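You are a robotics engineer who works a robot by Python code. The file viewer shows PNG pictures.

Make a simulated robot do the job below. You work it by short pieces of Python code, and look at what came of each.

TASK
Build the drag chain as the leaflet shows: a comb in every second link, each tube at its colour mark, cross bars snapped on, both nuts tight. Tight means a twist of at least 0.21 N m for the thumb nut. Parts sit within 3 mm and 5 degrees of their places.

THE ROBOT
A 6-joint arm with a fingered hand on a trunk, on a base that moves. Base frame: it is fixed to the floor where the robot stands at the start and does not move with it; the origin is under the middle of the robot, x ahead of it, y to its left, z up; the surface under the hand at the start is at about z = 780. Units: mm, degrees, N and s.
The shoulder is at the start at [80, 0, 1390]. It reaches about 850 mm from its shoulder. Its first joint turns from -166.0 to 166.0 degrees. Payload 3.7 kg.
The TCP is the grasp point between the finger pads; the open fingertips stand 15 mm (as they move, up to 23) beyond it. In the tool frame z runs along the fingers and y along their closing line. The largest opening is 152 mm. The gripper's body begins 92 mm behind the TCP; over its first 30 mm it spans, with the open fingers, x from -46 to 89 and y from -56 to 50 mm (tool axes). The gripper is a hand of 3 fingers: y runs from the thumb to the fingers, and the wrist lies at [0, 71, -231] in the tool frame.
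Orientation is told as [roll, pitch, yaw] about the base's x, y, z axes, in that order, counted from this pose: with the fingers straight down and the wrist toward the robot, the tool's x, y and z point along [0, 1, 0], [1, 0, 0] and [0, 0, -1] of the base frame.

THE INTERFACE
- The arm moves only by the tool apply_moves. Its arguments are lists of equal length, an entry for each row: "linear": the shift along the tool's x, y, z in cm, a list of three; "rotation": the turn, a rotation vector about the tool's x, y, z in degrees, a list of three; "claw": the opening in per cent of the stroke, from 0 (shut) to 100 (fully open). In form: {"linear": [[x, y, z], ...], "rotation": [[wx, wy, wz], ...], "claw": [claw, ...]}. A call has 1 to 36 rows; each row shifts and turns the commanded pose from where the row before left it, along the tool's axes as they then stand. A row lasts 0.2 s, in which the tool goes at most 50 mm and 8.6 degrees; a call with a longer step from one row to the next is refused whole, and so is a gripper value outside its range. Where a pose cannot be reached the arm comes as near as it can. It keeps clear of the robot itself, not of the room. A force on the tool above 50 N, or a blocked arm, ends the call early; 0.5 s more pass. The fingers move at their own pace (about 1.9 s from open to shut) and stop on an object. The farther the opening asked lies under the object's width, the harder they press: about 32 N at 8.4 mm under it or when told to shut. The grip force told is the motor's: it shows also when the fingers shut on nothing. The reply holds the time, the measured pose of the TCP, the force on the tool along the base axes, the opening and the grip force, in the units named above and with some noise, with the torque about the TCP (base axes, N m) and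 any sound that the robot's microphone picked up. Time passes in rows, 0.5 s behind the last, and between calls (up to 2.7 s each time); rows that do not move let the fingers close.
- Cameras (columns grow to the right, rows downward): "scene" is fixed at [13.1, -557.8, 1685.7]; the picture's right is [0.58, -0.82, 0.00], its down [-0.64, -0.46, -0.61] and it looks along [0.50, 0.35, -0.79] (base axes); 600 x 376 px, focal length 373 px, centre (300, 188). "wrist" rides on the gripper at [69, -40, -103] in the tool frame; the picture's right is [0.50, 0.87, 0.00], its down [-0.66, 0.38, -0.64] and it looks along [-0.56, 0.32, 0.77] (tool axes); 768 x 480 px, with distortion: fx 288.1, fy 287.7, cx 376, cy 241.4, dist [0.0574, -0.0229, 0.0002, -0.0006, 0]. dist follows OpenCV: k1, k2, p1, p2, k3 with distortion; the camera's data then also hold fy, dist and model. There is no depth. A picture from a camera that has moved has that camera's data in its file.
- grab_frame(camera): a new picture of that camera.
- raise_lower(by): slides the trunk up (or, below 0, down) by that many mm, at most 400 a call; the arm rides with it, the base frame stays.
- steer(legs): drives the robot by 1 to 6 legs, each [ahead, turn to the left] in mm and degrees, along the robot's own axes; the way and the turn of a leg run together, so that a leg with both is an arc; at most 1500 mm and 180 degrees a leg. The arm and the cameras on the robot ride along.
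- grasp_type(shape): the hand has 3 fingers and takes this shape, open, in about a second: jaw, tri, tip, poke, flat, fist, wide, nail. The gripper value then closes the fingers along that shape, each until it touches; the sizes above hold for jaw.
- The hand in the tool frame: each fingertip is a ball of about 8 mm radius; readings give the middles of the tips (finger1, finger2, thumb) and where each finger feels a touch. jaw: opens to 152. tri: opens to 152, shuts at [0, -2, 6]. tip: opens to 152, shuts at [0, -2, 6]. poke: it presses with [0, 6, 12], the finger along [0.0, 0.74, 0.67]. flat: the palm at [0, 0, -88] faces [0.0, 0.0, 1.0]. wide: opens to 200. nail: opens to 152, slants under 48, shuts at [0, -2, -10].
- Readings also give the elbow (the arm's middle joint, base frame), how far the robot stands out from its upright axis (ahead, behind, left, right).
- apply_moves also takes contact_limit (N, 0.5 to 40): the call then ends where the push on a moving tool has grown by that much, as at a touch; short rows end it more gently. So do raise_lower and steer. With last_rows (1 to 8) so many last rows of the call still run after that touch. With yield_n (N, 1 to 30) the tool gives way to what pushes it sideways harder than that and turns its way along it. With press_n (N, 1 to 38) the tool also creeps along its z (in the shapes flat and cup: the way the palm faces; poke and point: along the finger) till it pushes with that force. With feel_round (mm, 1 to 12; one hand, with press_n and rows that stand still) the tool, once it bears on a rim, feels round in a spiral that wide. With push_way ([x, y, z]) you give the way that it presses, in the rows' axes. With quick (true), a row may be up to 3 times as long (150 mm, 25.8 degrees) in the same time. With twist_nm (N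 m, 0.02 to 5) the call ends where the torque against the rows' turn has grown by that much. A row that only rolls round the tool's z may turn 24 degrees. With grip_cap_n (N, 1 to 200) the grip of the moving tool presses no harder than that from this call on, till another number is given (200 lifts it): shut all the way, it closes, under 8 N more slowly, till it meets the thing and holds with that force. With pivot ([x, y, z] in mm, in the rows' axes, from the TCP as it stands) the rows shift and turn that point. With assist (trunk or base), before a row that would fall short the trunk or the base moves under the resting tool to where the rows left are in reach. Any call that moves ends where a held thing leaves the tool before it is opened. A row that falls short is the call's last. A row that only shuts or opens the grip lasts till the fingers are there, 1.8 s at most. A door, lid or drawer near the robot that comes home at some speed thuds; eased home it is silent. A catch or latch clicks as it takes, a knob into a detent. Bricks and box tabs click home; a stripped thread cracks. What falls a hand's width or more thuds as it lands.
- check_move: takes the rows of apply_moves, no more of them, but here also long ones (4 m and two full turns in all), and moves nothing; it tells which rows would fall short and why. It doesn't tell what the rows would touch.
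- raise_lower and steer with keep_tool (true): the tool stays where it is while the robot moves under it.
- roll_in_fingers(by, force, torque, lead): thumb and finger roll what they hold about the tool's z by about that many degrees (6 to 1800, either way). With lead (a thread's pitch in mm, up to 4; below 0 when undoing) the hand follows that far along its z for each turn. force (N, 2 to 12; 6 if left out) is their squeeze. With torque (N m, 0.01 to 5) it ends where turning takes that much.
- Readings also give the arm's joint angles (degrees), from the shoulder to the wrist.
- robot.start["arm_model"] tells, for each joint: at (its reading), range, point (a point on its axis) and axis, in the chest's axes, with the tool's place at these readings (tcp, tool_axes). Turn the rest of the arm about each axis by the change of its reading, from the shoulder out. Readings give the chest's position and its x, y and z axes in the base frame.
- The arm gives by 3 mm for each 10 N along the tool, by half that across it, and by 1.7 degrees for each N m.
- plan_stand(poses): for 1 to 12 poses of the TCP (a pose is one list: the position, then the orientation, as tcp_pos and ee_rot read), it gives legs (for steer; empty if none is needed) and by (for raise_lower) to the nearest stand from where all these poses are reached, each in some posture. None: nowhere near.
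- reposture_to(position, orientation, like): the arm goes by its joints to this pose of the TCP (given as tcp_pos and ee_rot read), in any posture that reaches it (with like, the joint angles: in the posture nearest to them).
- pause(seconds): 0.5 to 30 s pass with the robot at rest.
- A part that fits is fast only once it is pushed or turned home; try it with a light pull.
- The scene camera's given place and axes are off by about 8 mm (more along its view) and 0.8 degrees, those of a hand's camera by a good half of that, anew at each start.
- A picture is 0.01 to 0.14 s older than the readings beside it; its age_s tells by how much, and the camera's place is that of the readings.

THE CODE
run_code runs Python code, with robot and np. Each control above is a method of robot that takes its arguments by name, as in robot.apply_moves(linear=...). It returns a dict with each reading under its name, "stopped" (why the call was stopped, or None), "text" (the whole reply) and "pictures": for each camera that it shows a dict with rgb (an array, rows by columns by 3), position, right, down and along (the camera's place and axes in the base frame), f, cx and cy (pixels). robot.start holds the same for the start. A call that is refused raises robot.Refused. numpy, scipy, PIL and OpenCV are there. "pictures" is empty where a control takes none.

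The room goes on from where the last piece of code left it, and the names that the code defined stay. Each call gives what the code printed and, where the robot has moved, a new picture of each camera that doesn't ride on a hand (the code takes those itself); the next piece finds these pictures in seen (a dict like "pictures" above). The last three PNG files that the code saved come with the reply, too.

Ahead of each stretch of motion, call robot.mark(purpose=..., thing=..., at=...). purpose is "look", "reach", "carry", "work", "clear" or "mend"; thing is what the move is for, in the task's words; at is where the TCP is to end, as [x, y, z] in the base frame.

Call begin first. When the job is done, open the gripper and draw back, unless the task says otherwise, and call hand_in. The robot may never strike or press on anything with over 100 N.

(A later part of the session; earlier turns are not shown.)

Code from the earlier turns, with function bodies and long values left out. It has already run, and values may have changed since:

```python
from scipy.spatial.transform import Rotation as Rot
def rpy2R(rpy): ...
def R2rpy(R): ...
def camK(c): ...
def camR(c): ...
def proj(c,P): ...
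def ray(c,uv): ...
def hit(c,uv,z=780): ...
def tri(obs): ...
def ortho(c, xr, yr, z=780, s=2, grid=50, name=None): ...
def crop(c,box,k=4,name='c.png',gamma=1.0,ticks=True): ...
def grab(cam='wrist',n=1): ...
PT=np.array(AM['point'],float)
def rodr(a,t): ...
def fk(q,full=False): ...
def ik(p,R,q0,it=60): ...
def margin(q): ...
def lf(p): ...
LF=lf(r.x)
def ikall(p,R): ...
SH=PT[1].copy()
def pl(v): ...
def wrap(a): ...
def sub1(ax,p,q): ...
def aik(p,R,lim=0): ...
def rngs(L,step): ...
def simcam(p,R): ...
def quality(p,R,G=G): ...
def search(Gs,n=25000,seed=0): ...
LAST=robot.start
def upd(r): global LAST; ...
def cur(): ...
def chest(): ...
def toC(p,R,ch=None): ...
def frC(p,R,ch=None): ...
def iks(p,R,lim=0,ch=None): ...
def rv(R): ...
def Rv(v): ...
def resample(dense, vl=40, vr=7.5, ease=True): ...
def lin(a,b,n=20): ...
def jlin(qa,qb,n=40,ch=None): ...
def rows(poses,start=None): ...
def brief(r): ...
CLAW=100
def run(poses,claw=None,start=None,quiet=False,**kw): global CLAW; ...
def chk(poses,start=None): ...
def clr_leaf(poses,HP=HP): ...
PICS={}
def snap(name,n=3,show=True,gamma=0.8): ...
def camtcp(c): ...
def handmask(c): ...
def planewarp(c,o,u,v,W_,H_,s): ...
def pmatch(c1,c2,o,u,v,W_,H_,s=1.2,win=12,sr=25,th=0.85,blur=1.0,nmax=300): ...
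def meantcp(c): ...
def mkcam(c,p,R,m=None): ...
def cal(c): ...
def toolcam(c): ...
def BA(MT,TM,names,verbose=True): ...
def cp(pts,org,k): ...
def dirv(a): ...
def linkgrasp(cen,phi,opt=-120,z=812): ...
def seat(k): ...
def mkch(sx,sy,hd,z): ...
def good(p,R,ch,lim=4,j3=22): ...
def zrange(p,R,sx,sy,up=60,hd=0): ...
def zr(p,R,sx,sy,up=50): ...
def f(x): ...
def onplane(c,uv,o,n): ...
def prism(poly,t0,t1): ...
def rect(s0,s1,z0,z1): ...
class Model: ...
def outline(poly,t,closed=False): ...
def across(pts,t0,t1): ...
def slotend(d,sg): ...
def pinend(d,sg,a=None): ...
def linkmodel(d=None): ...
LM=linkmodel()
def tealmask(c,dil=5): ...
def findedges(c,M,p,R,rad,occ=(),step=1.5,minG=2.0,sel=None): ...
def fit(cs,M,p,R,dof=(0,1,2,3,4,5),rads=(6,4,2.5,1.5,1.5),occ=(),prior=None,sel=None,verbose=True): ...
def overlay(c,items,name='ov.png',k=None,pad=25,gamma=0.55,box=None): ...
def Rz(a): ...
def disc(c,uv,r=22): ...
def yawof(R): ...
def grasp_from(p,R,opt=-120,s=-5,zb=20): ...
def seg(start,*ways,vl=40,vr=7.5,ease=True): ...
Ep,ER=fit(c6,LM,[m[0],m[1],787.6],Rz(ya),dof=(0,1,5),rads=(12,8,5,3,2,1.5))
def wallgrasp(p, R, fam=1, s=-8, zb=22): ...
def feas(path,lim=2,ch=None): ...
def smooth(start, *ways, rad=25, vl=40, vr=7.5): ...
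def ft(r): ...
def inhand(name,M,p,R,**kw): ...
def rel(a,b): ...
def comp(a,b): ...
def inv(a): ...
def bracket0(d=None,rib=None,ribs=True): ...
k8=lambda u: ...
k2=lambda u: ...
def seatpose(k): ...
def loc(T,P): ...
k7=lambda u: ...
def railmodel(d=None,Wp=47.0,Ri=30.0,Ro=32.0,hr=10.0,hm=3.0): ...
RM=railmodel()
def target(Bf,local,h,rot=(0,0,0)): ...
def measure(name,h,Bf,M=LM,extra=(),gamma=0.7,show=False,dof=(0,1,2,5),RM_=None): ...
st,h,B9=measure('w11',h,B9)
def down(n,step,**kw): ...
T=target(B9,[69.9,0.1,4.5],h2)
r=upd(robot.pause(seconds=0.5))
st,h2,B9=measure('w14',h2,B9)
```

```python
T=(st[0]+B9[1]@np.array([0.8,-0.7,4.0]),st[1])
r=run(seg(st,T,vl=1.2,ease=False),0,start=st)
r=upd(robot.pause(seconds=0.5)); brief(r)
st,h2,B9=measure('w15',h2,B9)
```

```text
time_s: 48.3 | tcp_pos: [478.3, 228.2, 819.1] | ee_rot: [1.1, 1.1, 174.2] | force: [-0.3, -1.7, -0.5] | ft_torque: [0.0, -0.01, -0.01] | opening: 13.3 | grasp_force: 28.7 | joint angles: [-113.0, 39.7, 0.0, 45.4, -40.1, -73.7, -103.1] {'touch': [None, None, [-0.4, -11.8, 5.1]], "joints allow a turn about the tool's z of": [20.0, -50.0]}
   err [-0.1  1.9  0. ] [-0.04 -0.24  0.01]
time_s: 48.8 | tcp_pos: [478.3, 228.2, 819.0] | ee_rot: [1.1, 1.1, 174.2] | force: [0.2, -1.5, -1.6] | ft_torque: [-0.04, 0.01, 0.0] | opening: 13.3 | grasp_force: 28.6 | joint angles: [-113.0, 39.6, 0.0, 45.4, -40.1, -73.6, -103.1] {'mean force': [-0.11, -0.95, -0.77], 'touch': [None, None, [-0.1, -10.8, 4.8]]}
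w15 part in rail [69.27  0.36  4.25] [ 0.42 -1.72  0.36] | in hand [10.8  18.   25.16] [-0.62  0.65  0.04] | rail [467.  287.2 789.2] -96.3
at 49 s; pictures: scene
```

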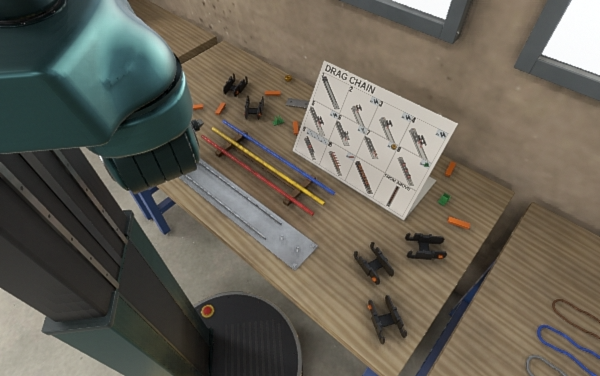

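```python
T=target(B9,[69.8,0.0,0],h2,rot=(0,0,0))
r=run(seg(st,T,vl=2,ease=False),0,start=st,grip_cap_n=200); ft(r)
r=upd(robot.apply_moves(linear=[[0,0,0]]*8,rotation=[[0,0,0]]*8,claw=[0]*8,press_n=36)); print(r['text'])
st,h2,B9=measure('w16',h2,B9)
```

```text
time_s: 49.7 | tcp_pos: [477.0, 228.2, 815.9] | ee_rot: [-1.1, 0.6, 173.8] | force: [0.9, -0.4, 0.9] | ft_torque: [-0.04, 0.01, -0.02] | opening: 13.3 | grasp_force: 31.7 | joint angles: [-112.6, 37.6, 0.0, 48.5, -39.2, -73.1, -102.6] {'touch': [None, None, [0.3, -12.3, 5.1]], "joints allow a turn about the tool's z of": [20.0, -50.0]}
   err [-1.1  1.8  1.3] [ 0.45 -0.03  0.07]
  tips [[5.6, 3.1, 2.3], [-5.0, 3.4, 4.2], [-0.4, -16.2, 4.8]] touch [None, None, [0.3, -12.3, 5.1]] grip 31.7 open 13.3
time_s: 51.5
tcp_pos: [478.5, 227.6, 813.4]
ee_rot: [-1.5, 1.1, 173.7]
force: [-7.4, -8.5, 34.3]
mean force: [-5.25, -6.85, 26.68]
ft_torque: [-0.06, -0.04, -0.01]
opening: 13.6
grasp_force: 32.6
shape: jaw
fingertips: [[5.6, 3.1, 2.3], [-5.0, 2.9, 3.4], [-0.4, -16.2, 4.8]]
touch: [-, -, [-0.4, -11.9, 5.0]]
joint angles: [-112.6, 39.2, 0.0, 44.2, -40.1, -70.8, -100.6]
elbow: [288.1, 6.7, 1106.4]
joints allow a turn about the tool's z of: [10.0, -50.0]
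trunk travel left (down, up): [-708.0, 132.0]
robot x, y, heading: [128.7, -152.6, -49.4]
stands out: [268.0, 268.0, 561.0, 304.0]
chest position: [124.4, -155.5, 1347.7]
chest axes: [[0.6526, -0.7577, -0.0008], [0.7577, 0.6526, 0.0058], [-0.0039, -0.0044, 1.0]]
w16 part in rail [68.69 -0.96 -0.35] [-0.58 -0.37  0.1 ] | in hand [11.78 18.27 22.91] [-1.61  1.84 -0.13] | rail [467.8 286.4 789.8] -96.28
at 52 s; pictures: scene
```

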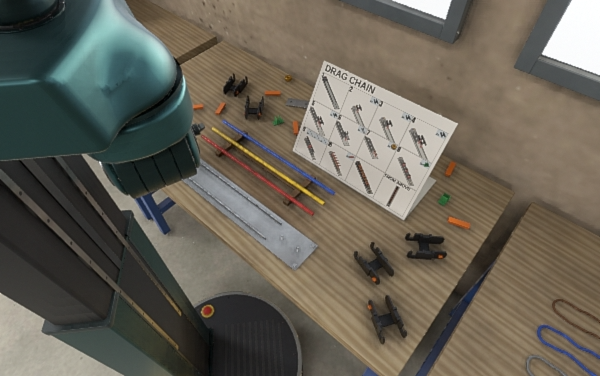

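```python
r=down(7,-2.0)
r=upd(robot.pause(seconds=0.5)); brief(r)
st,h2,B9=measure('w17',h2,B9)
```

```text
time_s: 53.1 | tcp_pos: [477.2, 229.0, 814.9] | ee_rot: [-1.0, 0.5, 173.5] | force: [-1.3, -4.0, 8.9] | ft_torque: [0.0, -0.04, -0.02] | opening: 13.3 | grasp_force: 31.8 | joint angles: [-112.5, 38.5, 0.0, 46.3, -39.3, -72.3, -101.9] {'touch': [None, None, [-0.1, -12.0, 5.5]], "joints allow a turn about the tool's z of": [20.0, -50.0]}
   err [ -1.3   1.4 -12.5] [-0.43  0.65 -0.21]
time_s: 53.6 | tcp_pos: [477.2, 228.9, 814.9] | ee_rot: [-1.0, 0.5, 173.5] | force: [-1.0, -2.4, 8.2] | ft_torque: [0.01, -0.06, -0.02] | opening: 13.3 | grasp_force: 31.9 | joint angles: [-112.5, 38.6, 0.0, 46.2, -39.3, -72.3, -101.9] {'mean force': [-1.11, -2.21, 8.3], 'touch': [None, None, [-0.1, -12.4, 4.9]]}
w17 part in rail [68.71 -0.63 -0.08] [-0.16 -0.26 -0.04] | in hand [11.53 17.78 23.72] [-0.63  1.2  -0.19] | rail [466.8 287.3 790. ] -96.21
at 54 s; pictures: scene
```

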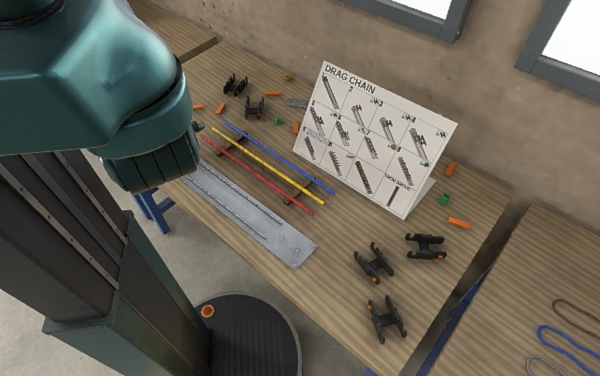

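```python
T=(st[0]+B9[1]@np.array([2.2,0.5,6.5]),st[1])
r=run(seg(st,T,vl=1.8,ease=False),0,start=st)
r=upd(robot.pause(seconds=0.5)); brief(r)
st,h2,B9=measure('w18',h2,B9)
```

```text
time_s: 54.6 | tcp_pos: [478.2, 227.0, 816.2] | ee_rot: [-0.8, 0.2, 173.6] | force: [0.5, 0.3, 0.4] | ft_torque: [0.0, 0.0, 0.01] | opening: 12.9 | grasp_force: 32.1 | joint angles: [-112.3, 38.0, 0.0, 48.1, -38.9, -73.2, -103.0] {'touch': [None, None, [0.4, -12.0, 5.6]], "joints allow a turn about the tool's z of": [20.0, -50.0]}
   err [ 0.4  1.1 -4.2] [-0.11  0.29  0.04]
time_s: 55.1 | tcp_pos: [478.2, 226.8, 816.1] | ee_rot: [-0.8, 0.3, 173.6] | force: [-1.0, 0.7, -0.5] | ft_torque: [0.0, -0.01, -0.01] | opening: 12.9 | grasp_force: 31.7 | joint angles: [-112.3, 38.0, 0.0, 48.1, -38.9, -73.2, -103.0] {'mean force': [-0.37, -0.2, -0.75], 'touch': [None, None, [-0.2, -12.3, 5.0]]}
w18 part in rail [69.74  0.68  1.94] [ 0.19 -0.44  0.11] | in hand [11.46 17.49 24.19] [-0.1   1.24 -0.25] | rail [467.2 286.9 789.1] -96.26
at 55 s; pictures: scene
```

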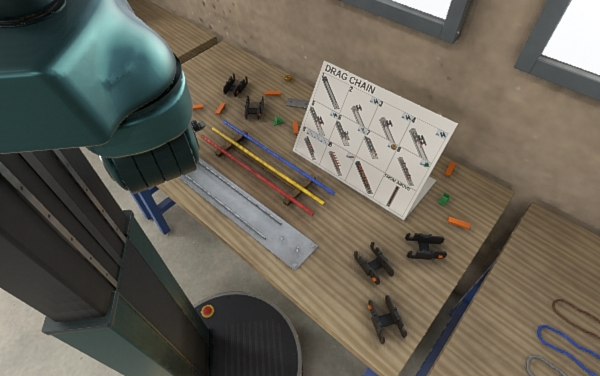

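```python
T=(st[0]+B9[1]@np.array([0,-0.5,-2.0]),st[1])
r=run([T],0,start=st,quiet=True)
robot.mark(purpose='clear',thing='link 1',at=(T[0]+[0,0,50]).tolist())
r=run([T],28,start=T); 
U=(T[0]+[0,0,50],T[1]); r=run(seg(T,U,vl=25),28,start=T)
c=snap('w19',4,gamma=0.7); c=cal('w19')
L1=fit(c,LM,*comp(B9,(np.array([69.9,0,0]),np.eye(3))),rads=(4,2.5,1.5,1.5),occ=[(RM,*B9)])
Bf=fit(c,RM,*B9,dof=(0,1,2,5),rads=(4,2.5,1.5,1.5),occ=[(LM,*L1)]); a=rel(Bf,L1); print(a[0].round(2),rv(a[1]).round(2))
B0=(np.array([467.3,287.0,789.7]),Rz(-96.2)); P_=69.9
c7=cal('w7'); Dp,DR=fit(c7,LM,[380,-552,787.8],Rz(232),dof=(0,1,5),rads=(14,10,6,3,2,1.5))
Fp,FR=fit(cal('w3'),LM,[603,-548,787.8],Rz(120),dof=(0,1,5),rads=(14,10,6,3,2,1.5))
Ep,ER=fit(c7,LM,Ep,ER,dof=(0,1,5),rads=(6,3,2,1.5))
def tilt(g,a): return g[0],g[1]@Rv([0,a,0])
def zrng(p,R,sx,sy,up=50,j3=25):
    ok=[]
    for z in range(1180,1481,10):
        ch=mkch(sx,sy,0,z); a=good(p,R,ch,3,j3)
        if a and good(p+[0,0,up],R,ch,3,j3): ok.append(z); br='L' if a[0][6]<0 else 'R'
    return f"{br}{ok[0]}-{ok[-1]}" if ok else '----------'
for fam in (1,-1):
  for a in (0,-15,15):
    print(fam,a,' '.join(n+':'+zrng(*tilt(wallgrasp(p,R,fam),a),181,-213) for n,(p,R) in dict(E=(Ep,ER),F=(Fp,FR),D=(Dp,DR)).items()),'|',' '.join(str(k)+':'+zrng(*tilt(wallgrasp(*seatpose(k),fam),a),181,-213) for k in range(2,7)))
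```

```text
time_s: 57.0 | tcp_pos: [477.5, 226.9, 814.9] | ee_rot: [-0.8, 0.3, 173.6] | force: [-0.5, 0.3, -1.1] | ft_torque: [0.02, 0.01, -0.01] | opening: 42.9 | grasp_force: 0.1 | joint angles: [-112.4, 37.9, 0.0, 47.7, -39.0, -72.9, -102.7] {'mean force': [0.18, 0.2, 0.58], "joints allow a turn about the tool's z of": [20.0, -50.0]}
   err [-0.8  0.3  1.5] [ 0.   -0.01 -0.  ]
time_s: 58.1 | tcp_pos: [476.0, 225.9, 864.7] | ee_rot: [-0.8, 0.3, 173.6] | force: [-0.6, -0.4, 0.1] | ft_torque: [0.0, -0.02, -0.03] | opening: 43.1 | grasp_force: 0.0 | joint angles: [-112.5, 36.2, 0.0, 62.2, -37.3, -83.0, -110.6] {"joints allow a turn about the tool's z of": [50.0, -50.0]}
   err [-2.3 -0.7  1.3] [ 0.   -0.01 -0.  ]
fit n [534] of [545] rms 0.29 p [459.19 218.04 790.98] rpy [ -0.19  -0.3  -96.39] sd [0.14 0.15 0.26 0.19 0.25 0.09]
fit n [665] of [685] rms 0.29 p [466.69 287.24 790.99] rpy [  0.     0.   -96.29] sd [0.23 0.07 0.19 0.04]
[69.6   0.13 -0.01] [-0.19 -0.3  -0.1 ]
fit n [326] of [334] rms 0.28 p [ 370.17 -548.09  787.8 ] rpy [   0.      0.   -130.81] sd [0.07 0.08 0.13]
fit n [483] of [496] rms 0.24 p [ 599.18 -549.08  787.8 ] rpy [  0.     0.   119.43] sd [0.29 0.06 0.08]
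fit n [405] of [447] rms 0.28 p [ 479.31 -461.59  787.6 ] rpy [ 0.    0.   63.98] sd [0.09 0.12 0.16]
Traceback (most recent call last):
  File "code45", line 23, in <genexpr>
    print(fam,a,' '.join(n+':'+zrng(*tilt(wallgrasp(p,R,fam),a),181,-213) for n,(p,R) in dict(E=(Ep,ER),F=(Fp,FR),D=(Dp,DR)).items()),'|',' '.join(str(k)+':'+zrng(*tilt(wallgrasp(*seatpose(k),fam),a),181,-213) for k in range(2,7)))
                               ~~~~^^^^^^^^^^^^^^^^^^^^^^^^^^^^^^^^^^^^^^
  File "code45", line 18, in zrng
    ch=mkch(sx,sy,0,z); a=good(p,R,ch,3,j3)
                          ~~~~^^^^^^^^^^^^^
  File "code18", line 13, in good
    return [q for q in aik(*toC(p,R,ch),lim) if q[3]>=j3 and q[5]<0]
                       ~~~^^^^^^^^^^^^^^^^^^
  File "code5", line 14, in aik
    c=(D*D-L1*L1-L2*L2)/(2*L1*L2)
           ~~^~~
TypeError: can't multiply sequence by non-int of type 'tuple'
at 58 s; pictures: scene, w19.png
```

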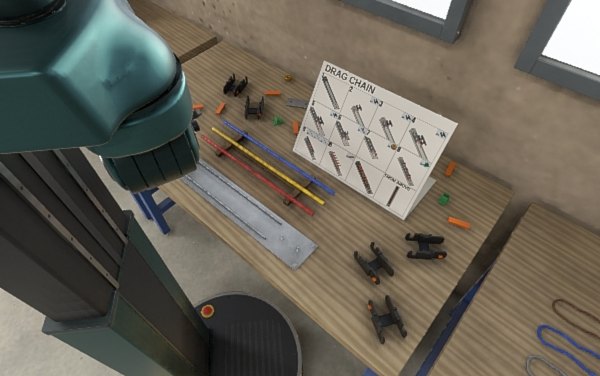

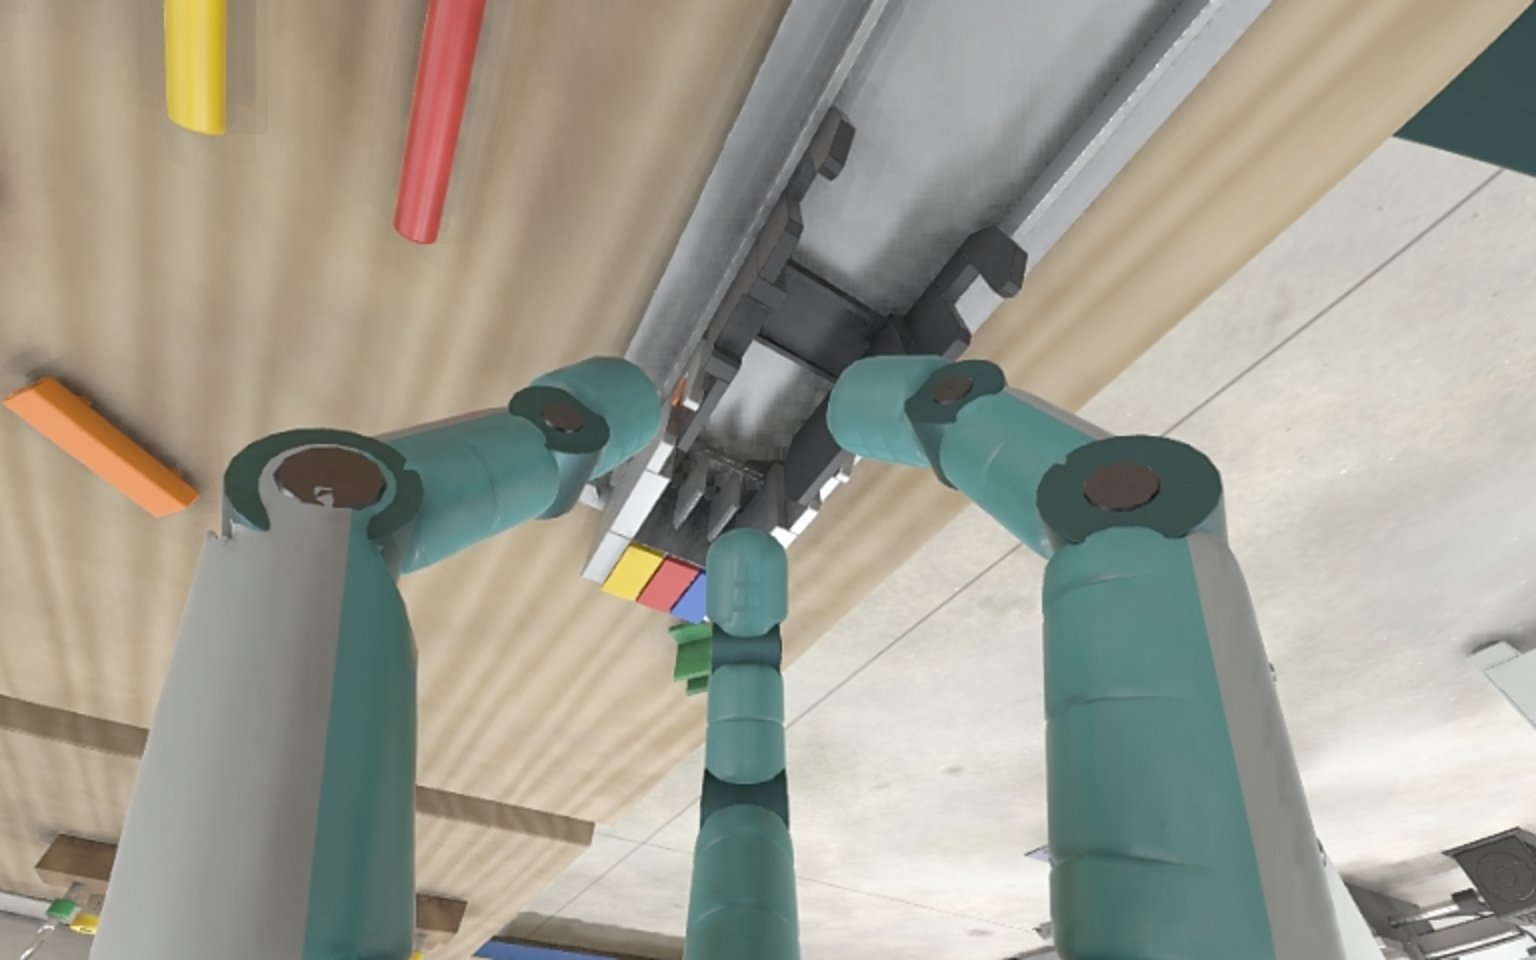

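```python
PLACED={1:L1}
import types
_env=dict(globals()); _env.update(L1=np.linalg.norm(pl_(PT[3]-SH)) if False else 343.10154460771975,L2=264.06122388933045,a1=np.radians(-5.93890352),a2=np.radians(-17.13527051),az0=np.radians(36.89854553))
aik=types.FunctionType(aik.__code__,_env,'aik',aik.__defaults__)
print(iks(*cur()),LAST['joint angles'])
for fam in (1,-1):
  for a in (0,-15,15):
    print(fam,a,' '.join(n+':'+zrng(*tilt(wallgrasp(p,R,fam),a),181,-213) for n,(p,R) in dict(E=(Ep,ER),F=(Fp,FR),D=(Dp,DR)).items()),'|',' '.join(str(k)+':'+zrng(*tilt(wallgrasp(*seatpose(k),fam),a),181,-213) for k in range(2,7)))
```

```text
[array([-112.44050127,   36.10074024,    0.        ,   62.32544132,
        -37.36434573,  -83.0323955 , -110.63548938])] [-112.5, 36.2, 0.0, 62.2, -37.3, -83.0, -110.6]
1 0 E:---------- F:---------- D:R1180-1480 | 2:L1190-1460 3:L1220-1480 4:L1240-1480 5:L1240-1480 6:L1260-1480
1 -15 E:---------- F:L1270-1350 D:R1260-1480 | 2:L1180-1480 3:L1190-1480 4:L1210-1480 5:L1240-1480 6:L1280-1480
1 15 E:---------- F:---------- D:R1180-1480 | 2:L1210-1390 3:L1250-1460 4:L1260-1480 5:L1260-1480 6:L1250-1480
-1 0 E:R1230-1480 F:R1180-1340 D:---------- | 2:R1400-1400 3:R1450-1470 4:---------- 5:---------- 6:----------
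-1 -15 E:R1280-1480 F:R1180-1180 D:---------- | 2:---------- 3:---------- 4:---------- 5:---------- 6:----------
-1 15 E:R1180-1360 F:R1180-1410 D:---------- | 2:R1380-1450 3:R1430-1480 4:R1480-1480 5:---------- 6:----------
at 58 s; pictures: none, as the robot has not moved
```

```python
def curq():
    q=np.array(LAST['joint angles']); s=iks(*cur(),-1)
    return min(s,key=lambda a:np.abs(a-q).max()) if s else q
def jpath(start,ways,n=25,ch=None):
    # joint-space path through poses; returns dense list
    q=min(iks(*start,-1,ch),key=lambda a:np.abs(a-np.array(LAST['joint angles'])).max()); d=[start]
    for w in ways:
        if isinstance(w,np.ndarray): q2=w
        else: q2=min(iks(*w,0,ch),key=lambda a:np.abs(a-q).max())
        d+=jlin(q,q2,n,ch)[1:]; q=q2
    return d
def rounded(d,k=6):
    P=np.array([x[0] for x in d]); out=[]
    for i in range(len(P)):
        m=min(k,i,len(P)-1-i); out.append((P[i-m:i+m+1].mean(0),Rot.from_matrix([x[1] for x in d[i-m:i+m+1]]).mean().as_matrix()))
    return out
def report(path,ch=None):
    qs=feas(path,0,ch)
    if qs is None: print('NOT FEASIBLE',[len(iks(*p_,0,ch)) for p_ in path]); return False
    print('rows',len(path),'q min',qs.min(0).round(),'max',qs.max(0).round(),'leaf/z',clr_leaf(path),'tcp z',np.array([p_[0][2] for p_ in path]).round().astype(int).tolist()); return True
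LF=LF+np.array([4,-22,0])
gF=tilt(wallgrasp(Fp,FR,1),-15); H=(gF[0]+[0,0,45+25],gF[1]); print(gF[0],R2rpy(gF[1]),iks(*H))
st=meantcp(PICS['w19'])
mid=(np.array([490,-180,890.]),rpy2R([0,-6,115]))
path=resample(rounded(jpath(st,[mid,H]),10),42); report(path); chk(path,st)
```

```text
[ 585.43389995 -566.02008331  815.3       ] [-15.           0.          29.43282501] [array([ -17.53959783,   40.61947431,    0.        ,   56.5391881 ,
        -42.56033204, -103.17049148,  -63.5528389 ])]
rows 23 q min [-110.   10.    0.   57.  -43. -109. -115.] max [-18.  41.   0. 109. -37. -84. -64.] leaf/z (22, 849) tcp z [865, 865, 865, 866, 868, 870, 873, 876, 878, 879, 879, 879, 879, 878, 877, 876, 875, 875, 875, 877, 879, 883, 885]
check: every row is in reach
fingertips at the last pose, as now bent (base frame): [[589.0, -538.0, 870.0], [613.0, -581.0, 884.0], [562.0, -581.0, 877.0]]
at 58 s; pictures: scene
```

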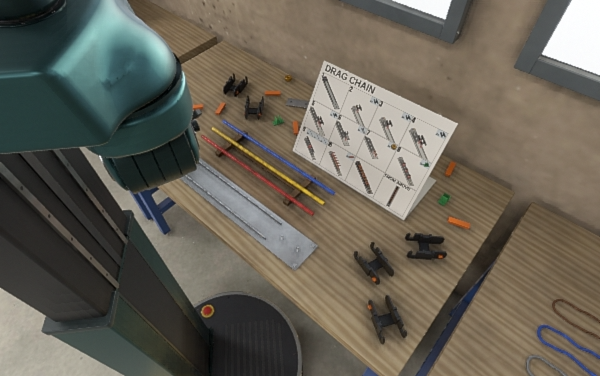

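```python
robot.mark(purpose='reach',thing='link 2',at=gF[0].tolist())
r=run(path,30,start=st)
r=upd(robot.raise_lower(by=-25)); r=upd(robot.pause(seconds=0.5)); brief(r)
c=snap('w20',4,gamma=0.7); c=cal('w20')
Fp,FR=fit(c,LM,Fp,FR,dof=(0,1,2,5),rads=(10,6,4,2.5,1.5,1.5)); overlay(c,[(LM,Fp,FR)],'ov.png')
```

```text
time_s: 63.3 | tcp_pos: [588.6, -565.9, 883.3] | ee_rot: [-14.9, -0.1, 29.7] | force: [-0.8, -0.1, 0.4] | ft_torque: [-0.01, 0.02, 0.0] | opening: 45.7 | grasp_force: 0.1 | joint angles: [-17.7, 40.9, 0.0, 55.4, -42.3, -102.5, -63.0] {"joints allow a turn about the tool's z of": [240.0, -100.0]}
   err [ 3.2  0.2 -2. ] [ 0.14 -0.04  0.27]
time_s: 64.7 | tcp_pos: [588.4, -566.4, 857.5] | ee_rot: [-14.9, -0.1, 29.7] | force: [-0.2, 0.1, 0.9] | ft_torque: [-0.03, -0.01, -0.04] | opening: 45.7 | grasp_force: 0.1 | joint angles: [-17.7, 40.8, 0.0, 55.2, -42.4, -102.4, -63.0] {'mean force': [0.11, 0.05, 0.13]}
fit n [508] of [532] rms 0.25 p [ 599.6  -552.03  787.97] rpy [  0.     0.   119.52] sd [0.1  0.07 0.18 0.07]
at 65 s; pictures: scene, w20.png, ov.png
```

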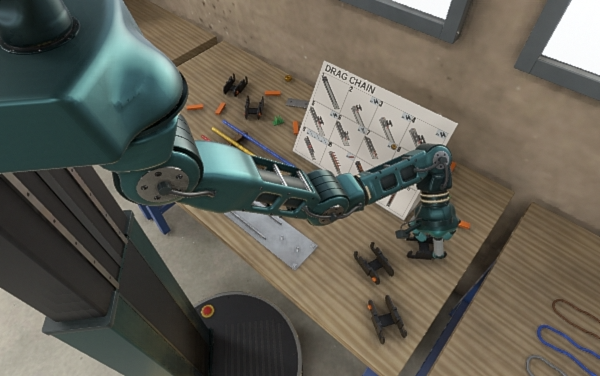

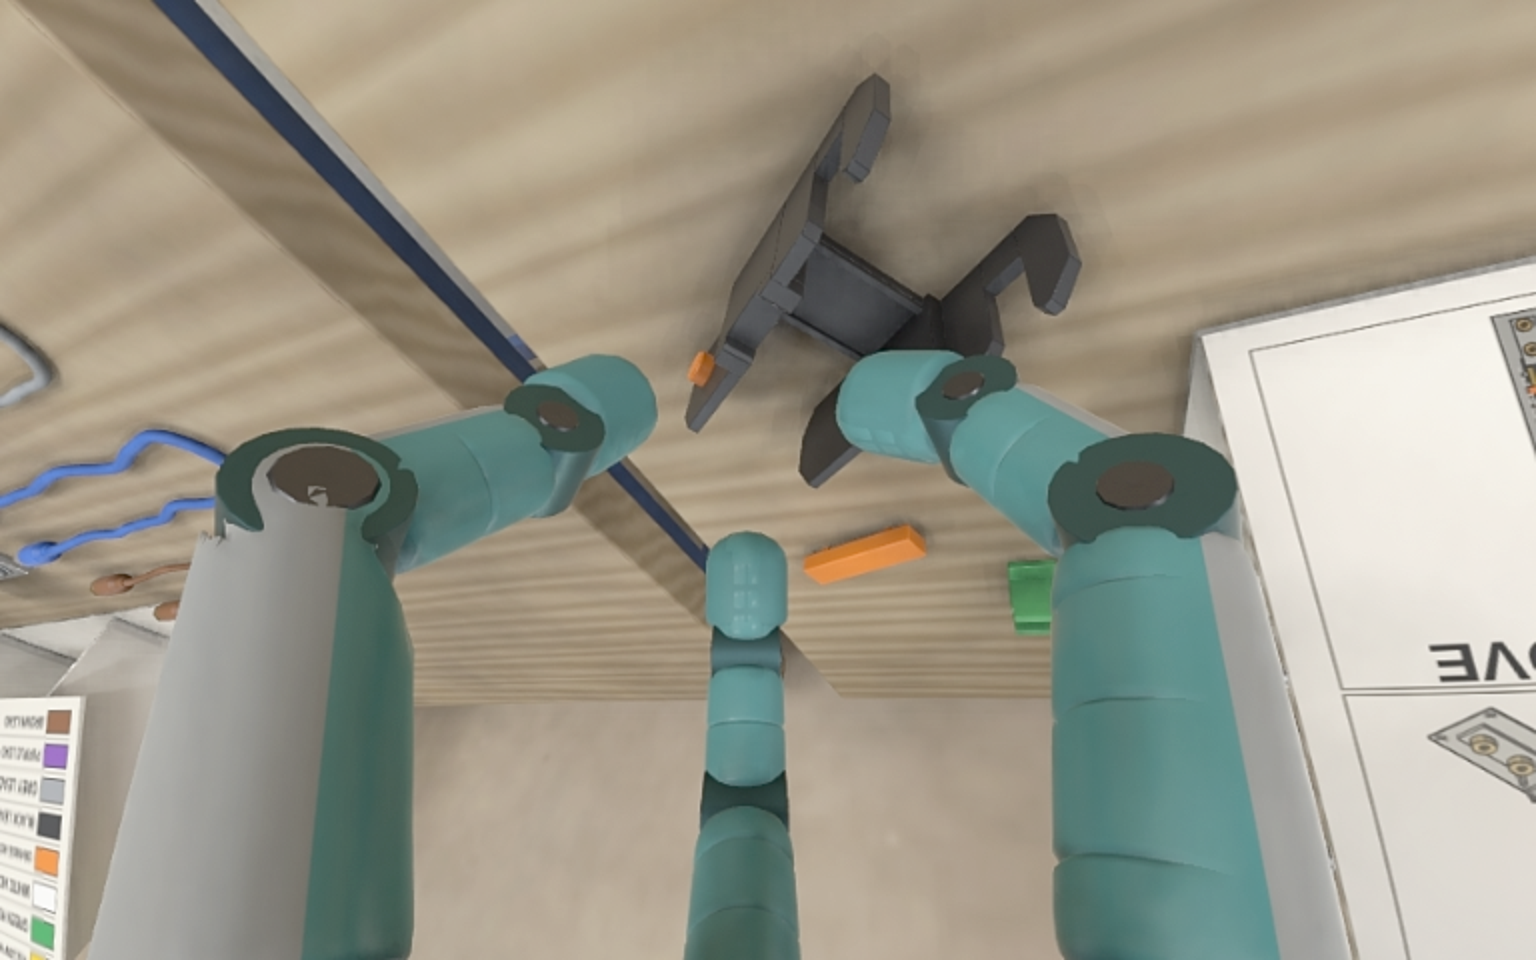

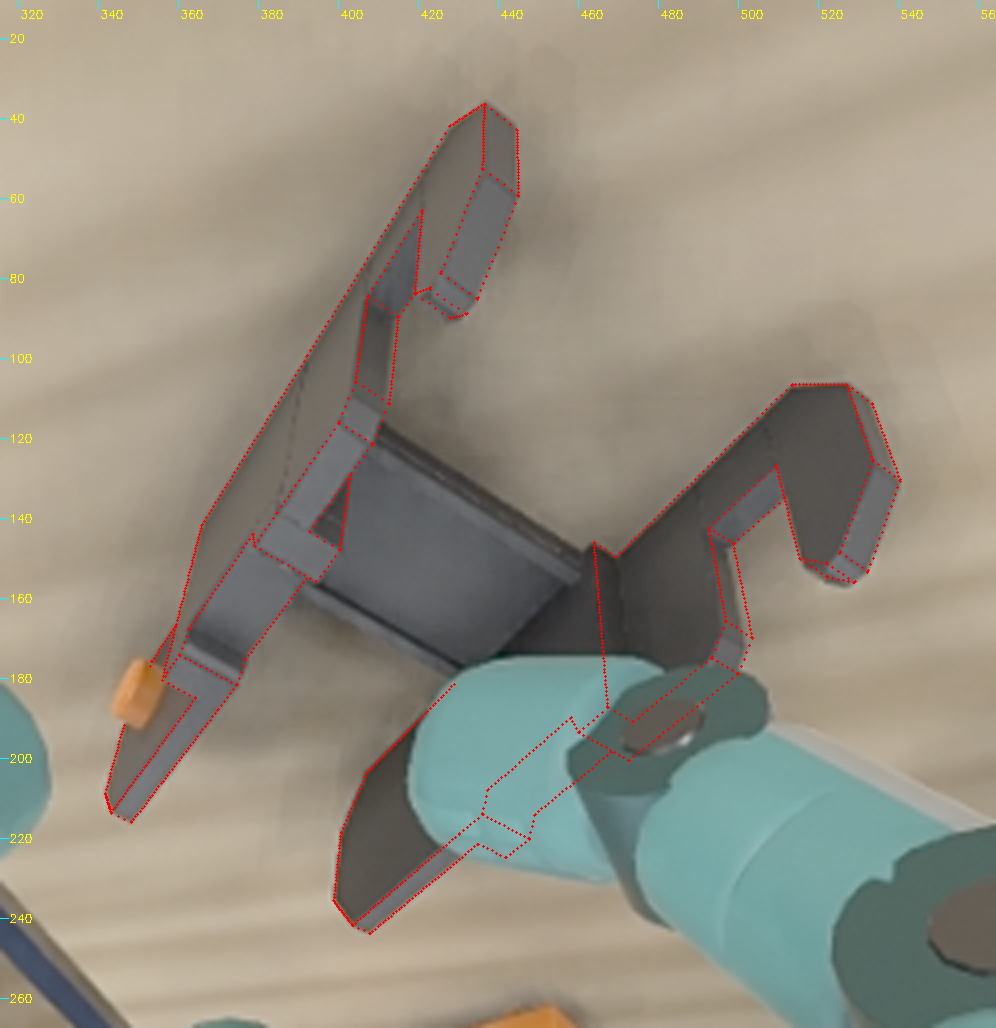

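```python
def wallgrasp(p,R,fam=1,s=-1,zb=22): return p+R@np.array([s,fam*19.0,zb+5.5]),rpy2R([0,0,yawof(R)-90*fam])
def close(cap=18,n=6,**kw):
    global CLAW
    CLAW=0
    r=upd(robot.apply_moves(linear=[[0,0,0]]*n,rotation=[[0,0,0]]*n,claw=[0]*n,grip_cap_n=cap,**kw)); brief(r); ft(r); return r
def pick(name,P,g,M=LM,cap=18,above=25):
    st=meantcp(PICS[name])
    r=run(seg(st,(g[0]+[0,0,above],g[1]),g,vl=16),start=st)
    r=close(cap)
    snap(name+'g',4,show=False); h0=rel(g,P); h=inhand(name+'g',M,*h0,rads=(10,6,4,2.5,1.5,1.5)); print('shift',(h[0]-h0[0]).round(2),rv(h0[1].T@h[1]).round(2))
    overlay(toolcam(PICS[name+'g']),[(M,*h)],'ov.png')
    return h,meantcp(PICS[name+'g'])
gF=tilt(wallgrasp(Fp,FR,1),-15)
h,st=pick('w20',(Fp,FR),gF)
T=target(B0,[2*P_,0,45],h); up=(st[0]+[0,0,58],st[1])
mid=(np.array([500,-180,892.]),T[1]@Rv([0,0,55]))
print(R2rpy(T[1]),R2rpy(mid[1]))
path=resample(rounded(lin(st,up,12)+jpath(up,[mid,(T[0]+[-3,-25,8],T[1]),T])[1:],8),42); report(path)
print('link z',[round(min(comp(p_,h)[0][2]+(comp(p_,h)[1]@v)[2] for v in np.array([[45,28,0],[45,-28,0],[-45,24,0],[-45,-24,0]]))) for p_ in path])
```

```text
time_s: 65.9 | tcp_pos: [582.6, -562.4, 815.4] | ee_rot: [-14.8, 0.0, 29.4] | force: [-0.5, -0.4, 0.0] | ft_torque: [0.02, 0.03, -0.02] | opening: 45.7 | grasp_force: 0.1 | joint angles: [-17.8, 40.9, 0.0, 45.9, -41.3, -95.8, -56.2] {"joints allow a turn about the tool's z of": [90.0, -100.0]}
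   err [-1.  -0.1 -0.1] [ 0.17  0.1  -0.12]
time_s: 68.5 | tcp_pos: [582.4, -562.5, 815.2] | ee_rot: [-14.9, 0.0, 29.2] | force: [-0.2, -0.4, 0.4] | ft_torque: [0.0, 0.0, -0.01] | opening: 9.7 | grasp_force: 17.7 | joint angles: [-17.8, 40.8, 0.0, 45.9, -41.3, -95.8, -56.2] {'mean force': [0.09, 0.06, 0.21], 'touch': [[2.8, -0.5, 5.6], None, [0.0, -10.9, 5.9]], "joints allow a turn about the tool's z of": [90.0, -100.0]}
  tips [[6.2, 3.3, 5.2], [-5.8, 4.1, 3.7], [-0.2, -16.3, 7.3]] touch [[2.8, -0.5, 5.6], None, [0.0, -10.9, 5.9]] grip 17.7 open 9.7
fit n [396] of [412] rms 0.26 p [ 7.59 18.5  24.02] rpy [178.01  15.84  -1.38] sd [0.12 0.09 0.12 0.15 0.17 0.08]
shift [-0.5  -0.5  -2.28] [-1.62 -0.86  1.32]
[-15.88056229   1.61262623 172.4676102 ] [-10.600499   -12.00029079 118.80988908]
rows 23 q min [-105.    4.    0.   52.  -42. -109. -119.] max [-18.  40.   0. 124. -25. -83. -60.] leaf/z (22, 801) tcp z [834, 856, 862, 864, 865, 865, 865, 867, 870, 873, 876, 880, 882, 884, 885, 884, 881, 878, 875, 873, 870, 866, 860]
link z [808, 828, 834, 835, 835, 834, 835, 836, 839, 842, 846, 849, 852, 854, 856, 855, 853, 850, 848, 846, 844, 841, 835]
at 69 s; pictures: scene, ov.png
```

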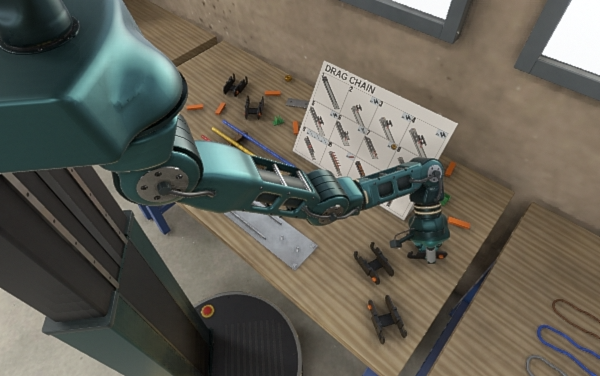

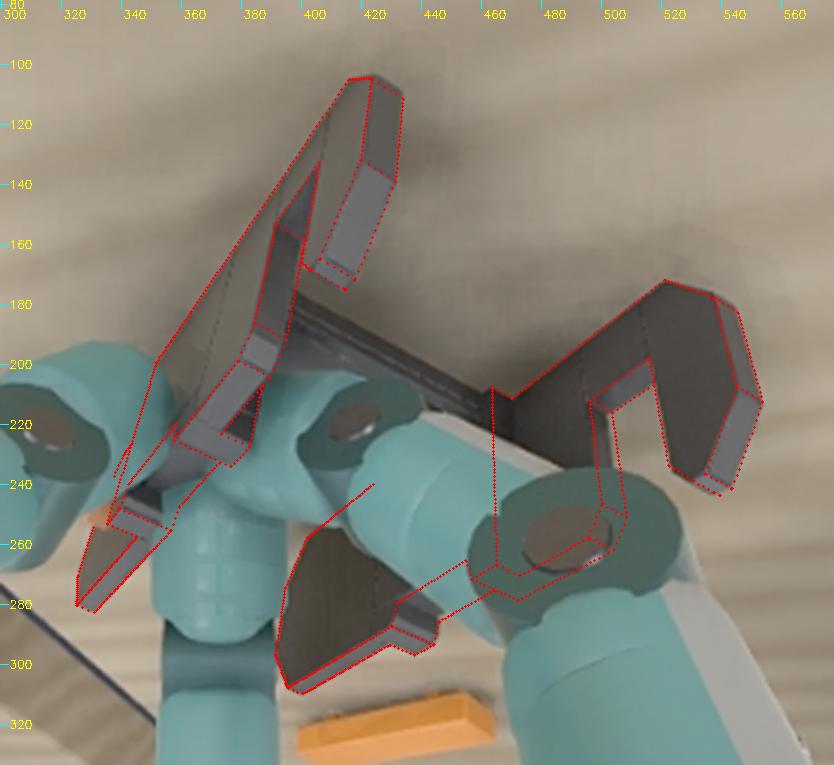

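```python
def merge(items):
    so=[];ed=[]
    for M_,p,R in items:
        so+=[v@R.T+p for v in M_.solids]; ed+=list(M_.E@R.T+p)
    return Model(so,ed)
LOC={1:(np.array([69.6,0.1,0]),np.eye(3))}
def chainmodel(): return merge([(RM,np.zeros(3),np.eye(3))]+[(LM,*LOC[k]) for k in sorted(LOC)[-2:]])
robot.mark(purpose='carry',thing='link 2',at=(T[0]-[0,0,45]).tolist())
r=run(path,0,start=st)
CM=chainmodel()
st,h,Bk=measure('w21',h,B0,RM_=CM)
overlay(cal('w21'),[(CM,*Bk),(LM,*comp(st,h))],'ov.png',k=4,box=(260,0,680,400),gamma=0.6)
```

```text
time_s: 73.6 | tcp_pos: [469.3, 146.3, 859.2] | ee_rot: [-15.7, 2.0, 172.5] | force: [0.3, 0.9, -0.9] | ft_torque: [-0.02, 0.0, 0.01] | opening: 9.2 | grasp_force: 18.9 | joint angles: [-105.9, 13.5, 0.0, 101.7, -30.9, -82.6, -115.5] {'touch': [[2.9, 0.1, 5.0], None, [-0.2, -9.9, 6.3]], "joints allow a turn about the tool's z of": [50.0, -50.0]}
   err [-0.8 -0.1 -1.2] [-0.23 -0.36  0.03]
w21 part in rail [138.03   0.66  42.13] [ 0.94  0.64 -0.16] | in hand [ 7.18 18.26 24.72] [-1.14 15.1  -0.97] | rail [466.3 285.1 790.7] -96.25
at 74 s; pictures: scene, ov.png
```

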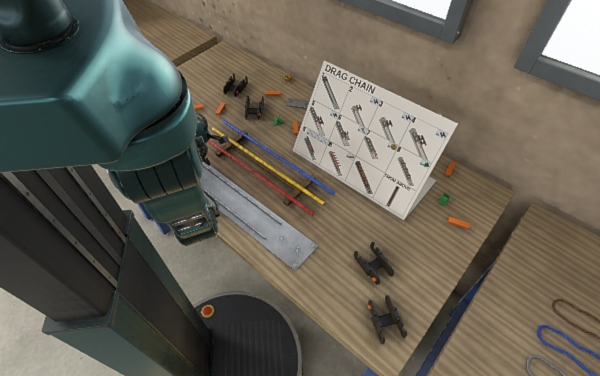

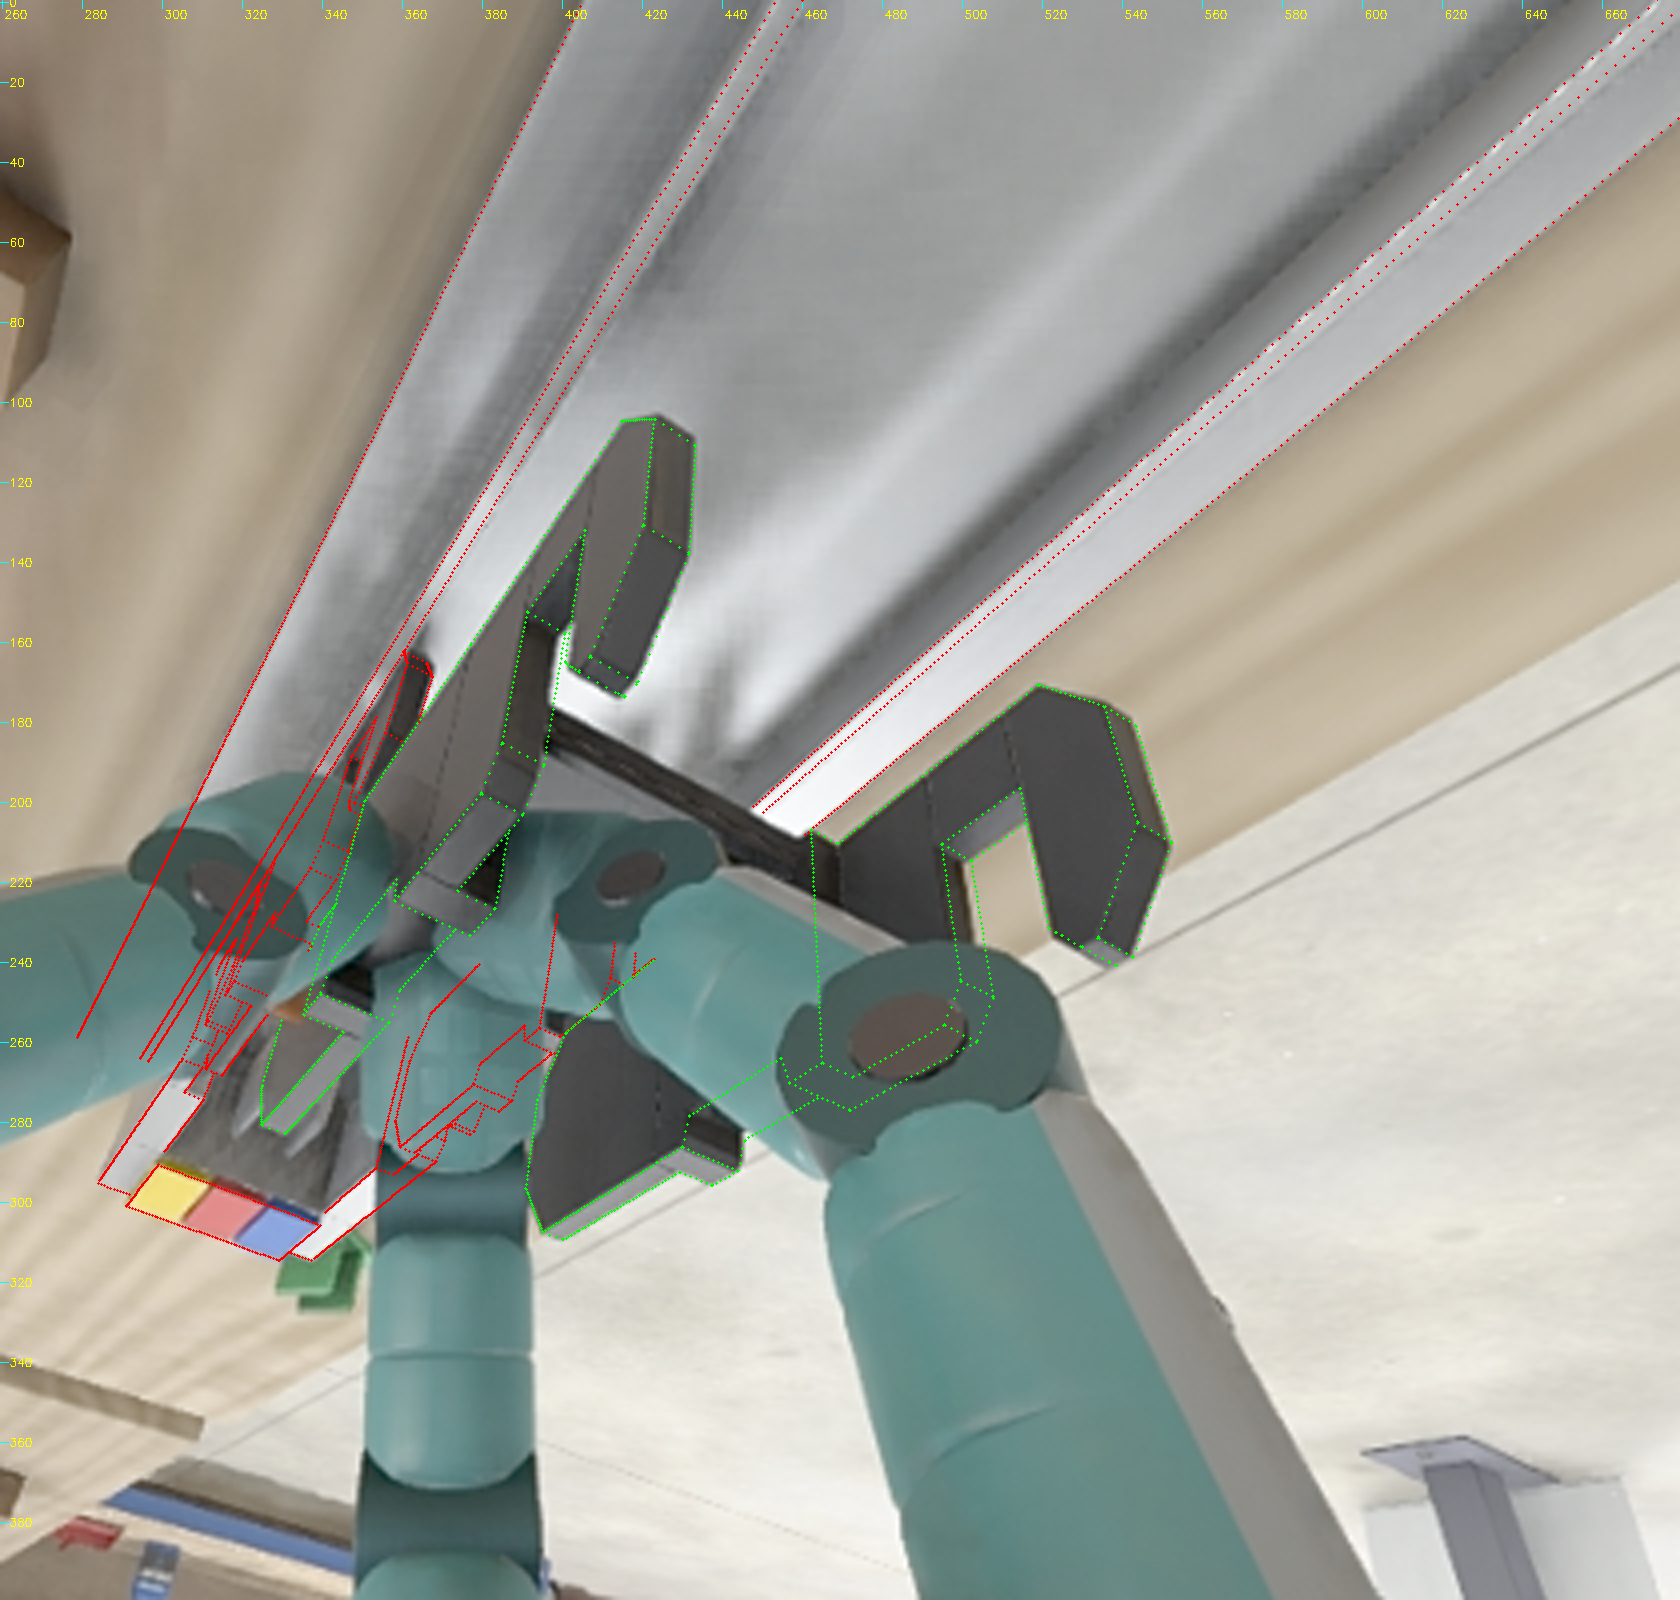

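```python
def insert(st,h,Bk,s,t=0.0,z0=38.5,z1=-0.5,lim=3,vl=3.5):
    a=target(Bk,[s,t,z0],h); b=target(Bk,[s,t,z1],h)
    return run(seg(st,a,vl=4,ease=False)+[a]+seg(a,b,vl=vl,ease=False),0,start=st,contact_limit=lim),b
r,T=insert(st,h,Bk,139.6,0.1); ft(r)
st,h,Bk=measure('w22',h,Bk,RM_=CM)
overlay(cal('w22'),[(CM,*Bk),(LM,*comp(st,h))],'ov.png',k=4,box=(240,0,680,420),gamma=0.6)
```

```text
time_s: 75.7 | tcp_pos: [468.2, 145.1, 847.2] | ee_rot: [-15.6, 0.6, 172.9] | force: [0.7, -0.5, 0.1] | ft_torque: [0.02, 0.05, 0.01] | opening: 10.2 | grasp_force: 18.1 | joint angles: [-105.1, 13.3, 0.0, 99.9, -29.6, -81.3, -115.3] {'stopped': "stopped in row 8: the force on the tool changed by as much as was asked; the commanded pose now lies on the row's line, as far along as the tool got", 'touch': [None, None, [-0.7, -11.2, 6.5]], "joints allow a turn about the tool's z of": [50.0, -50.0], 'stopped in row 8': "the force on the tool changed by as much as was asked; the commanded pose now lies on the row's line, as far along as the tool got"}
   err [-0.7  0.6 31. ] [0.54 0.33 0.26]
  tips [[4.7, 2.9, 4.9], [-5.9, 3.6, 3.9], [0.2, -17.7, 5.7]] touch [None, None, [-0.7, -11.2, 6.5]] grip 18.1 open 10.2
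w22 part in rail [138.56  -1.47  32.95] [-3.21  3.47  0.94] | in hand [ 5.64 19.19 23.43] [-4.1  12.09 -1.39] | rail [466.3 285.3 790.6] -96.17
at 76 s; pictures: scene, ov.png
```

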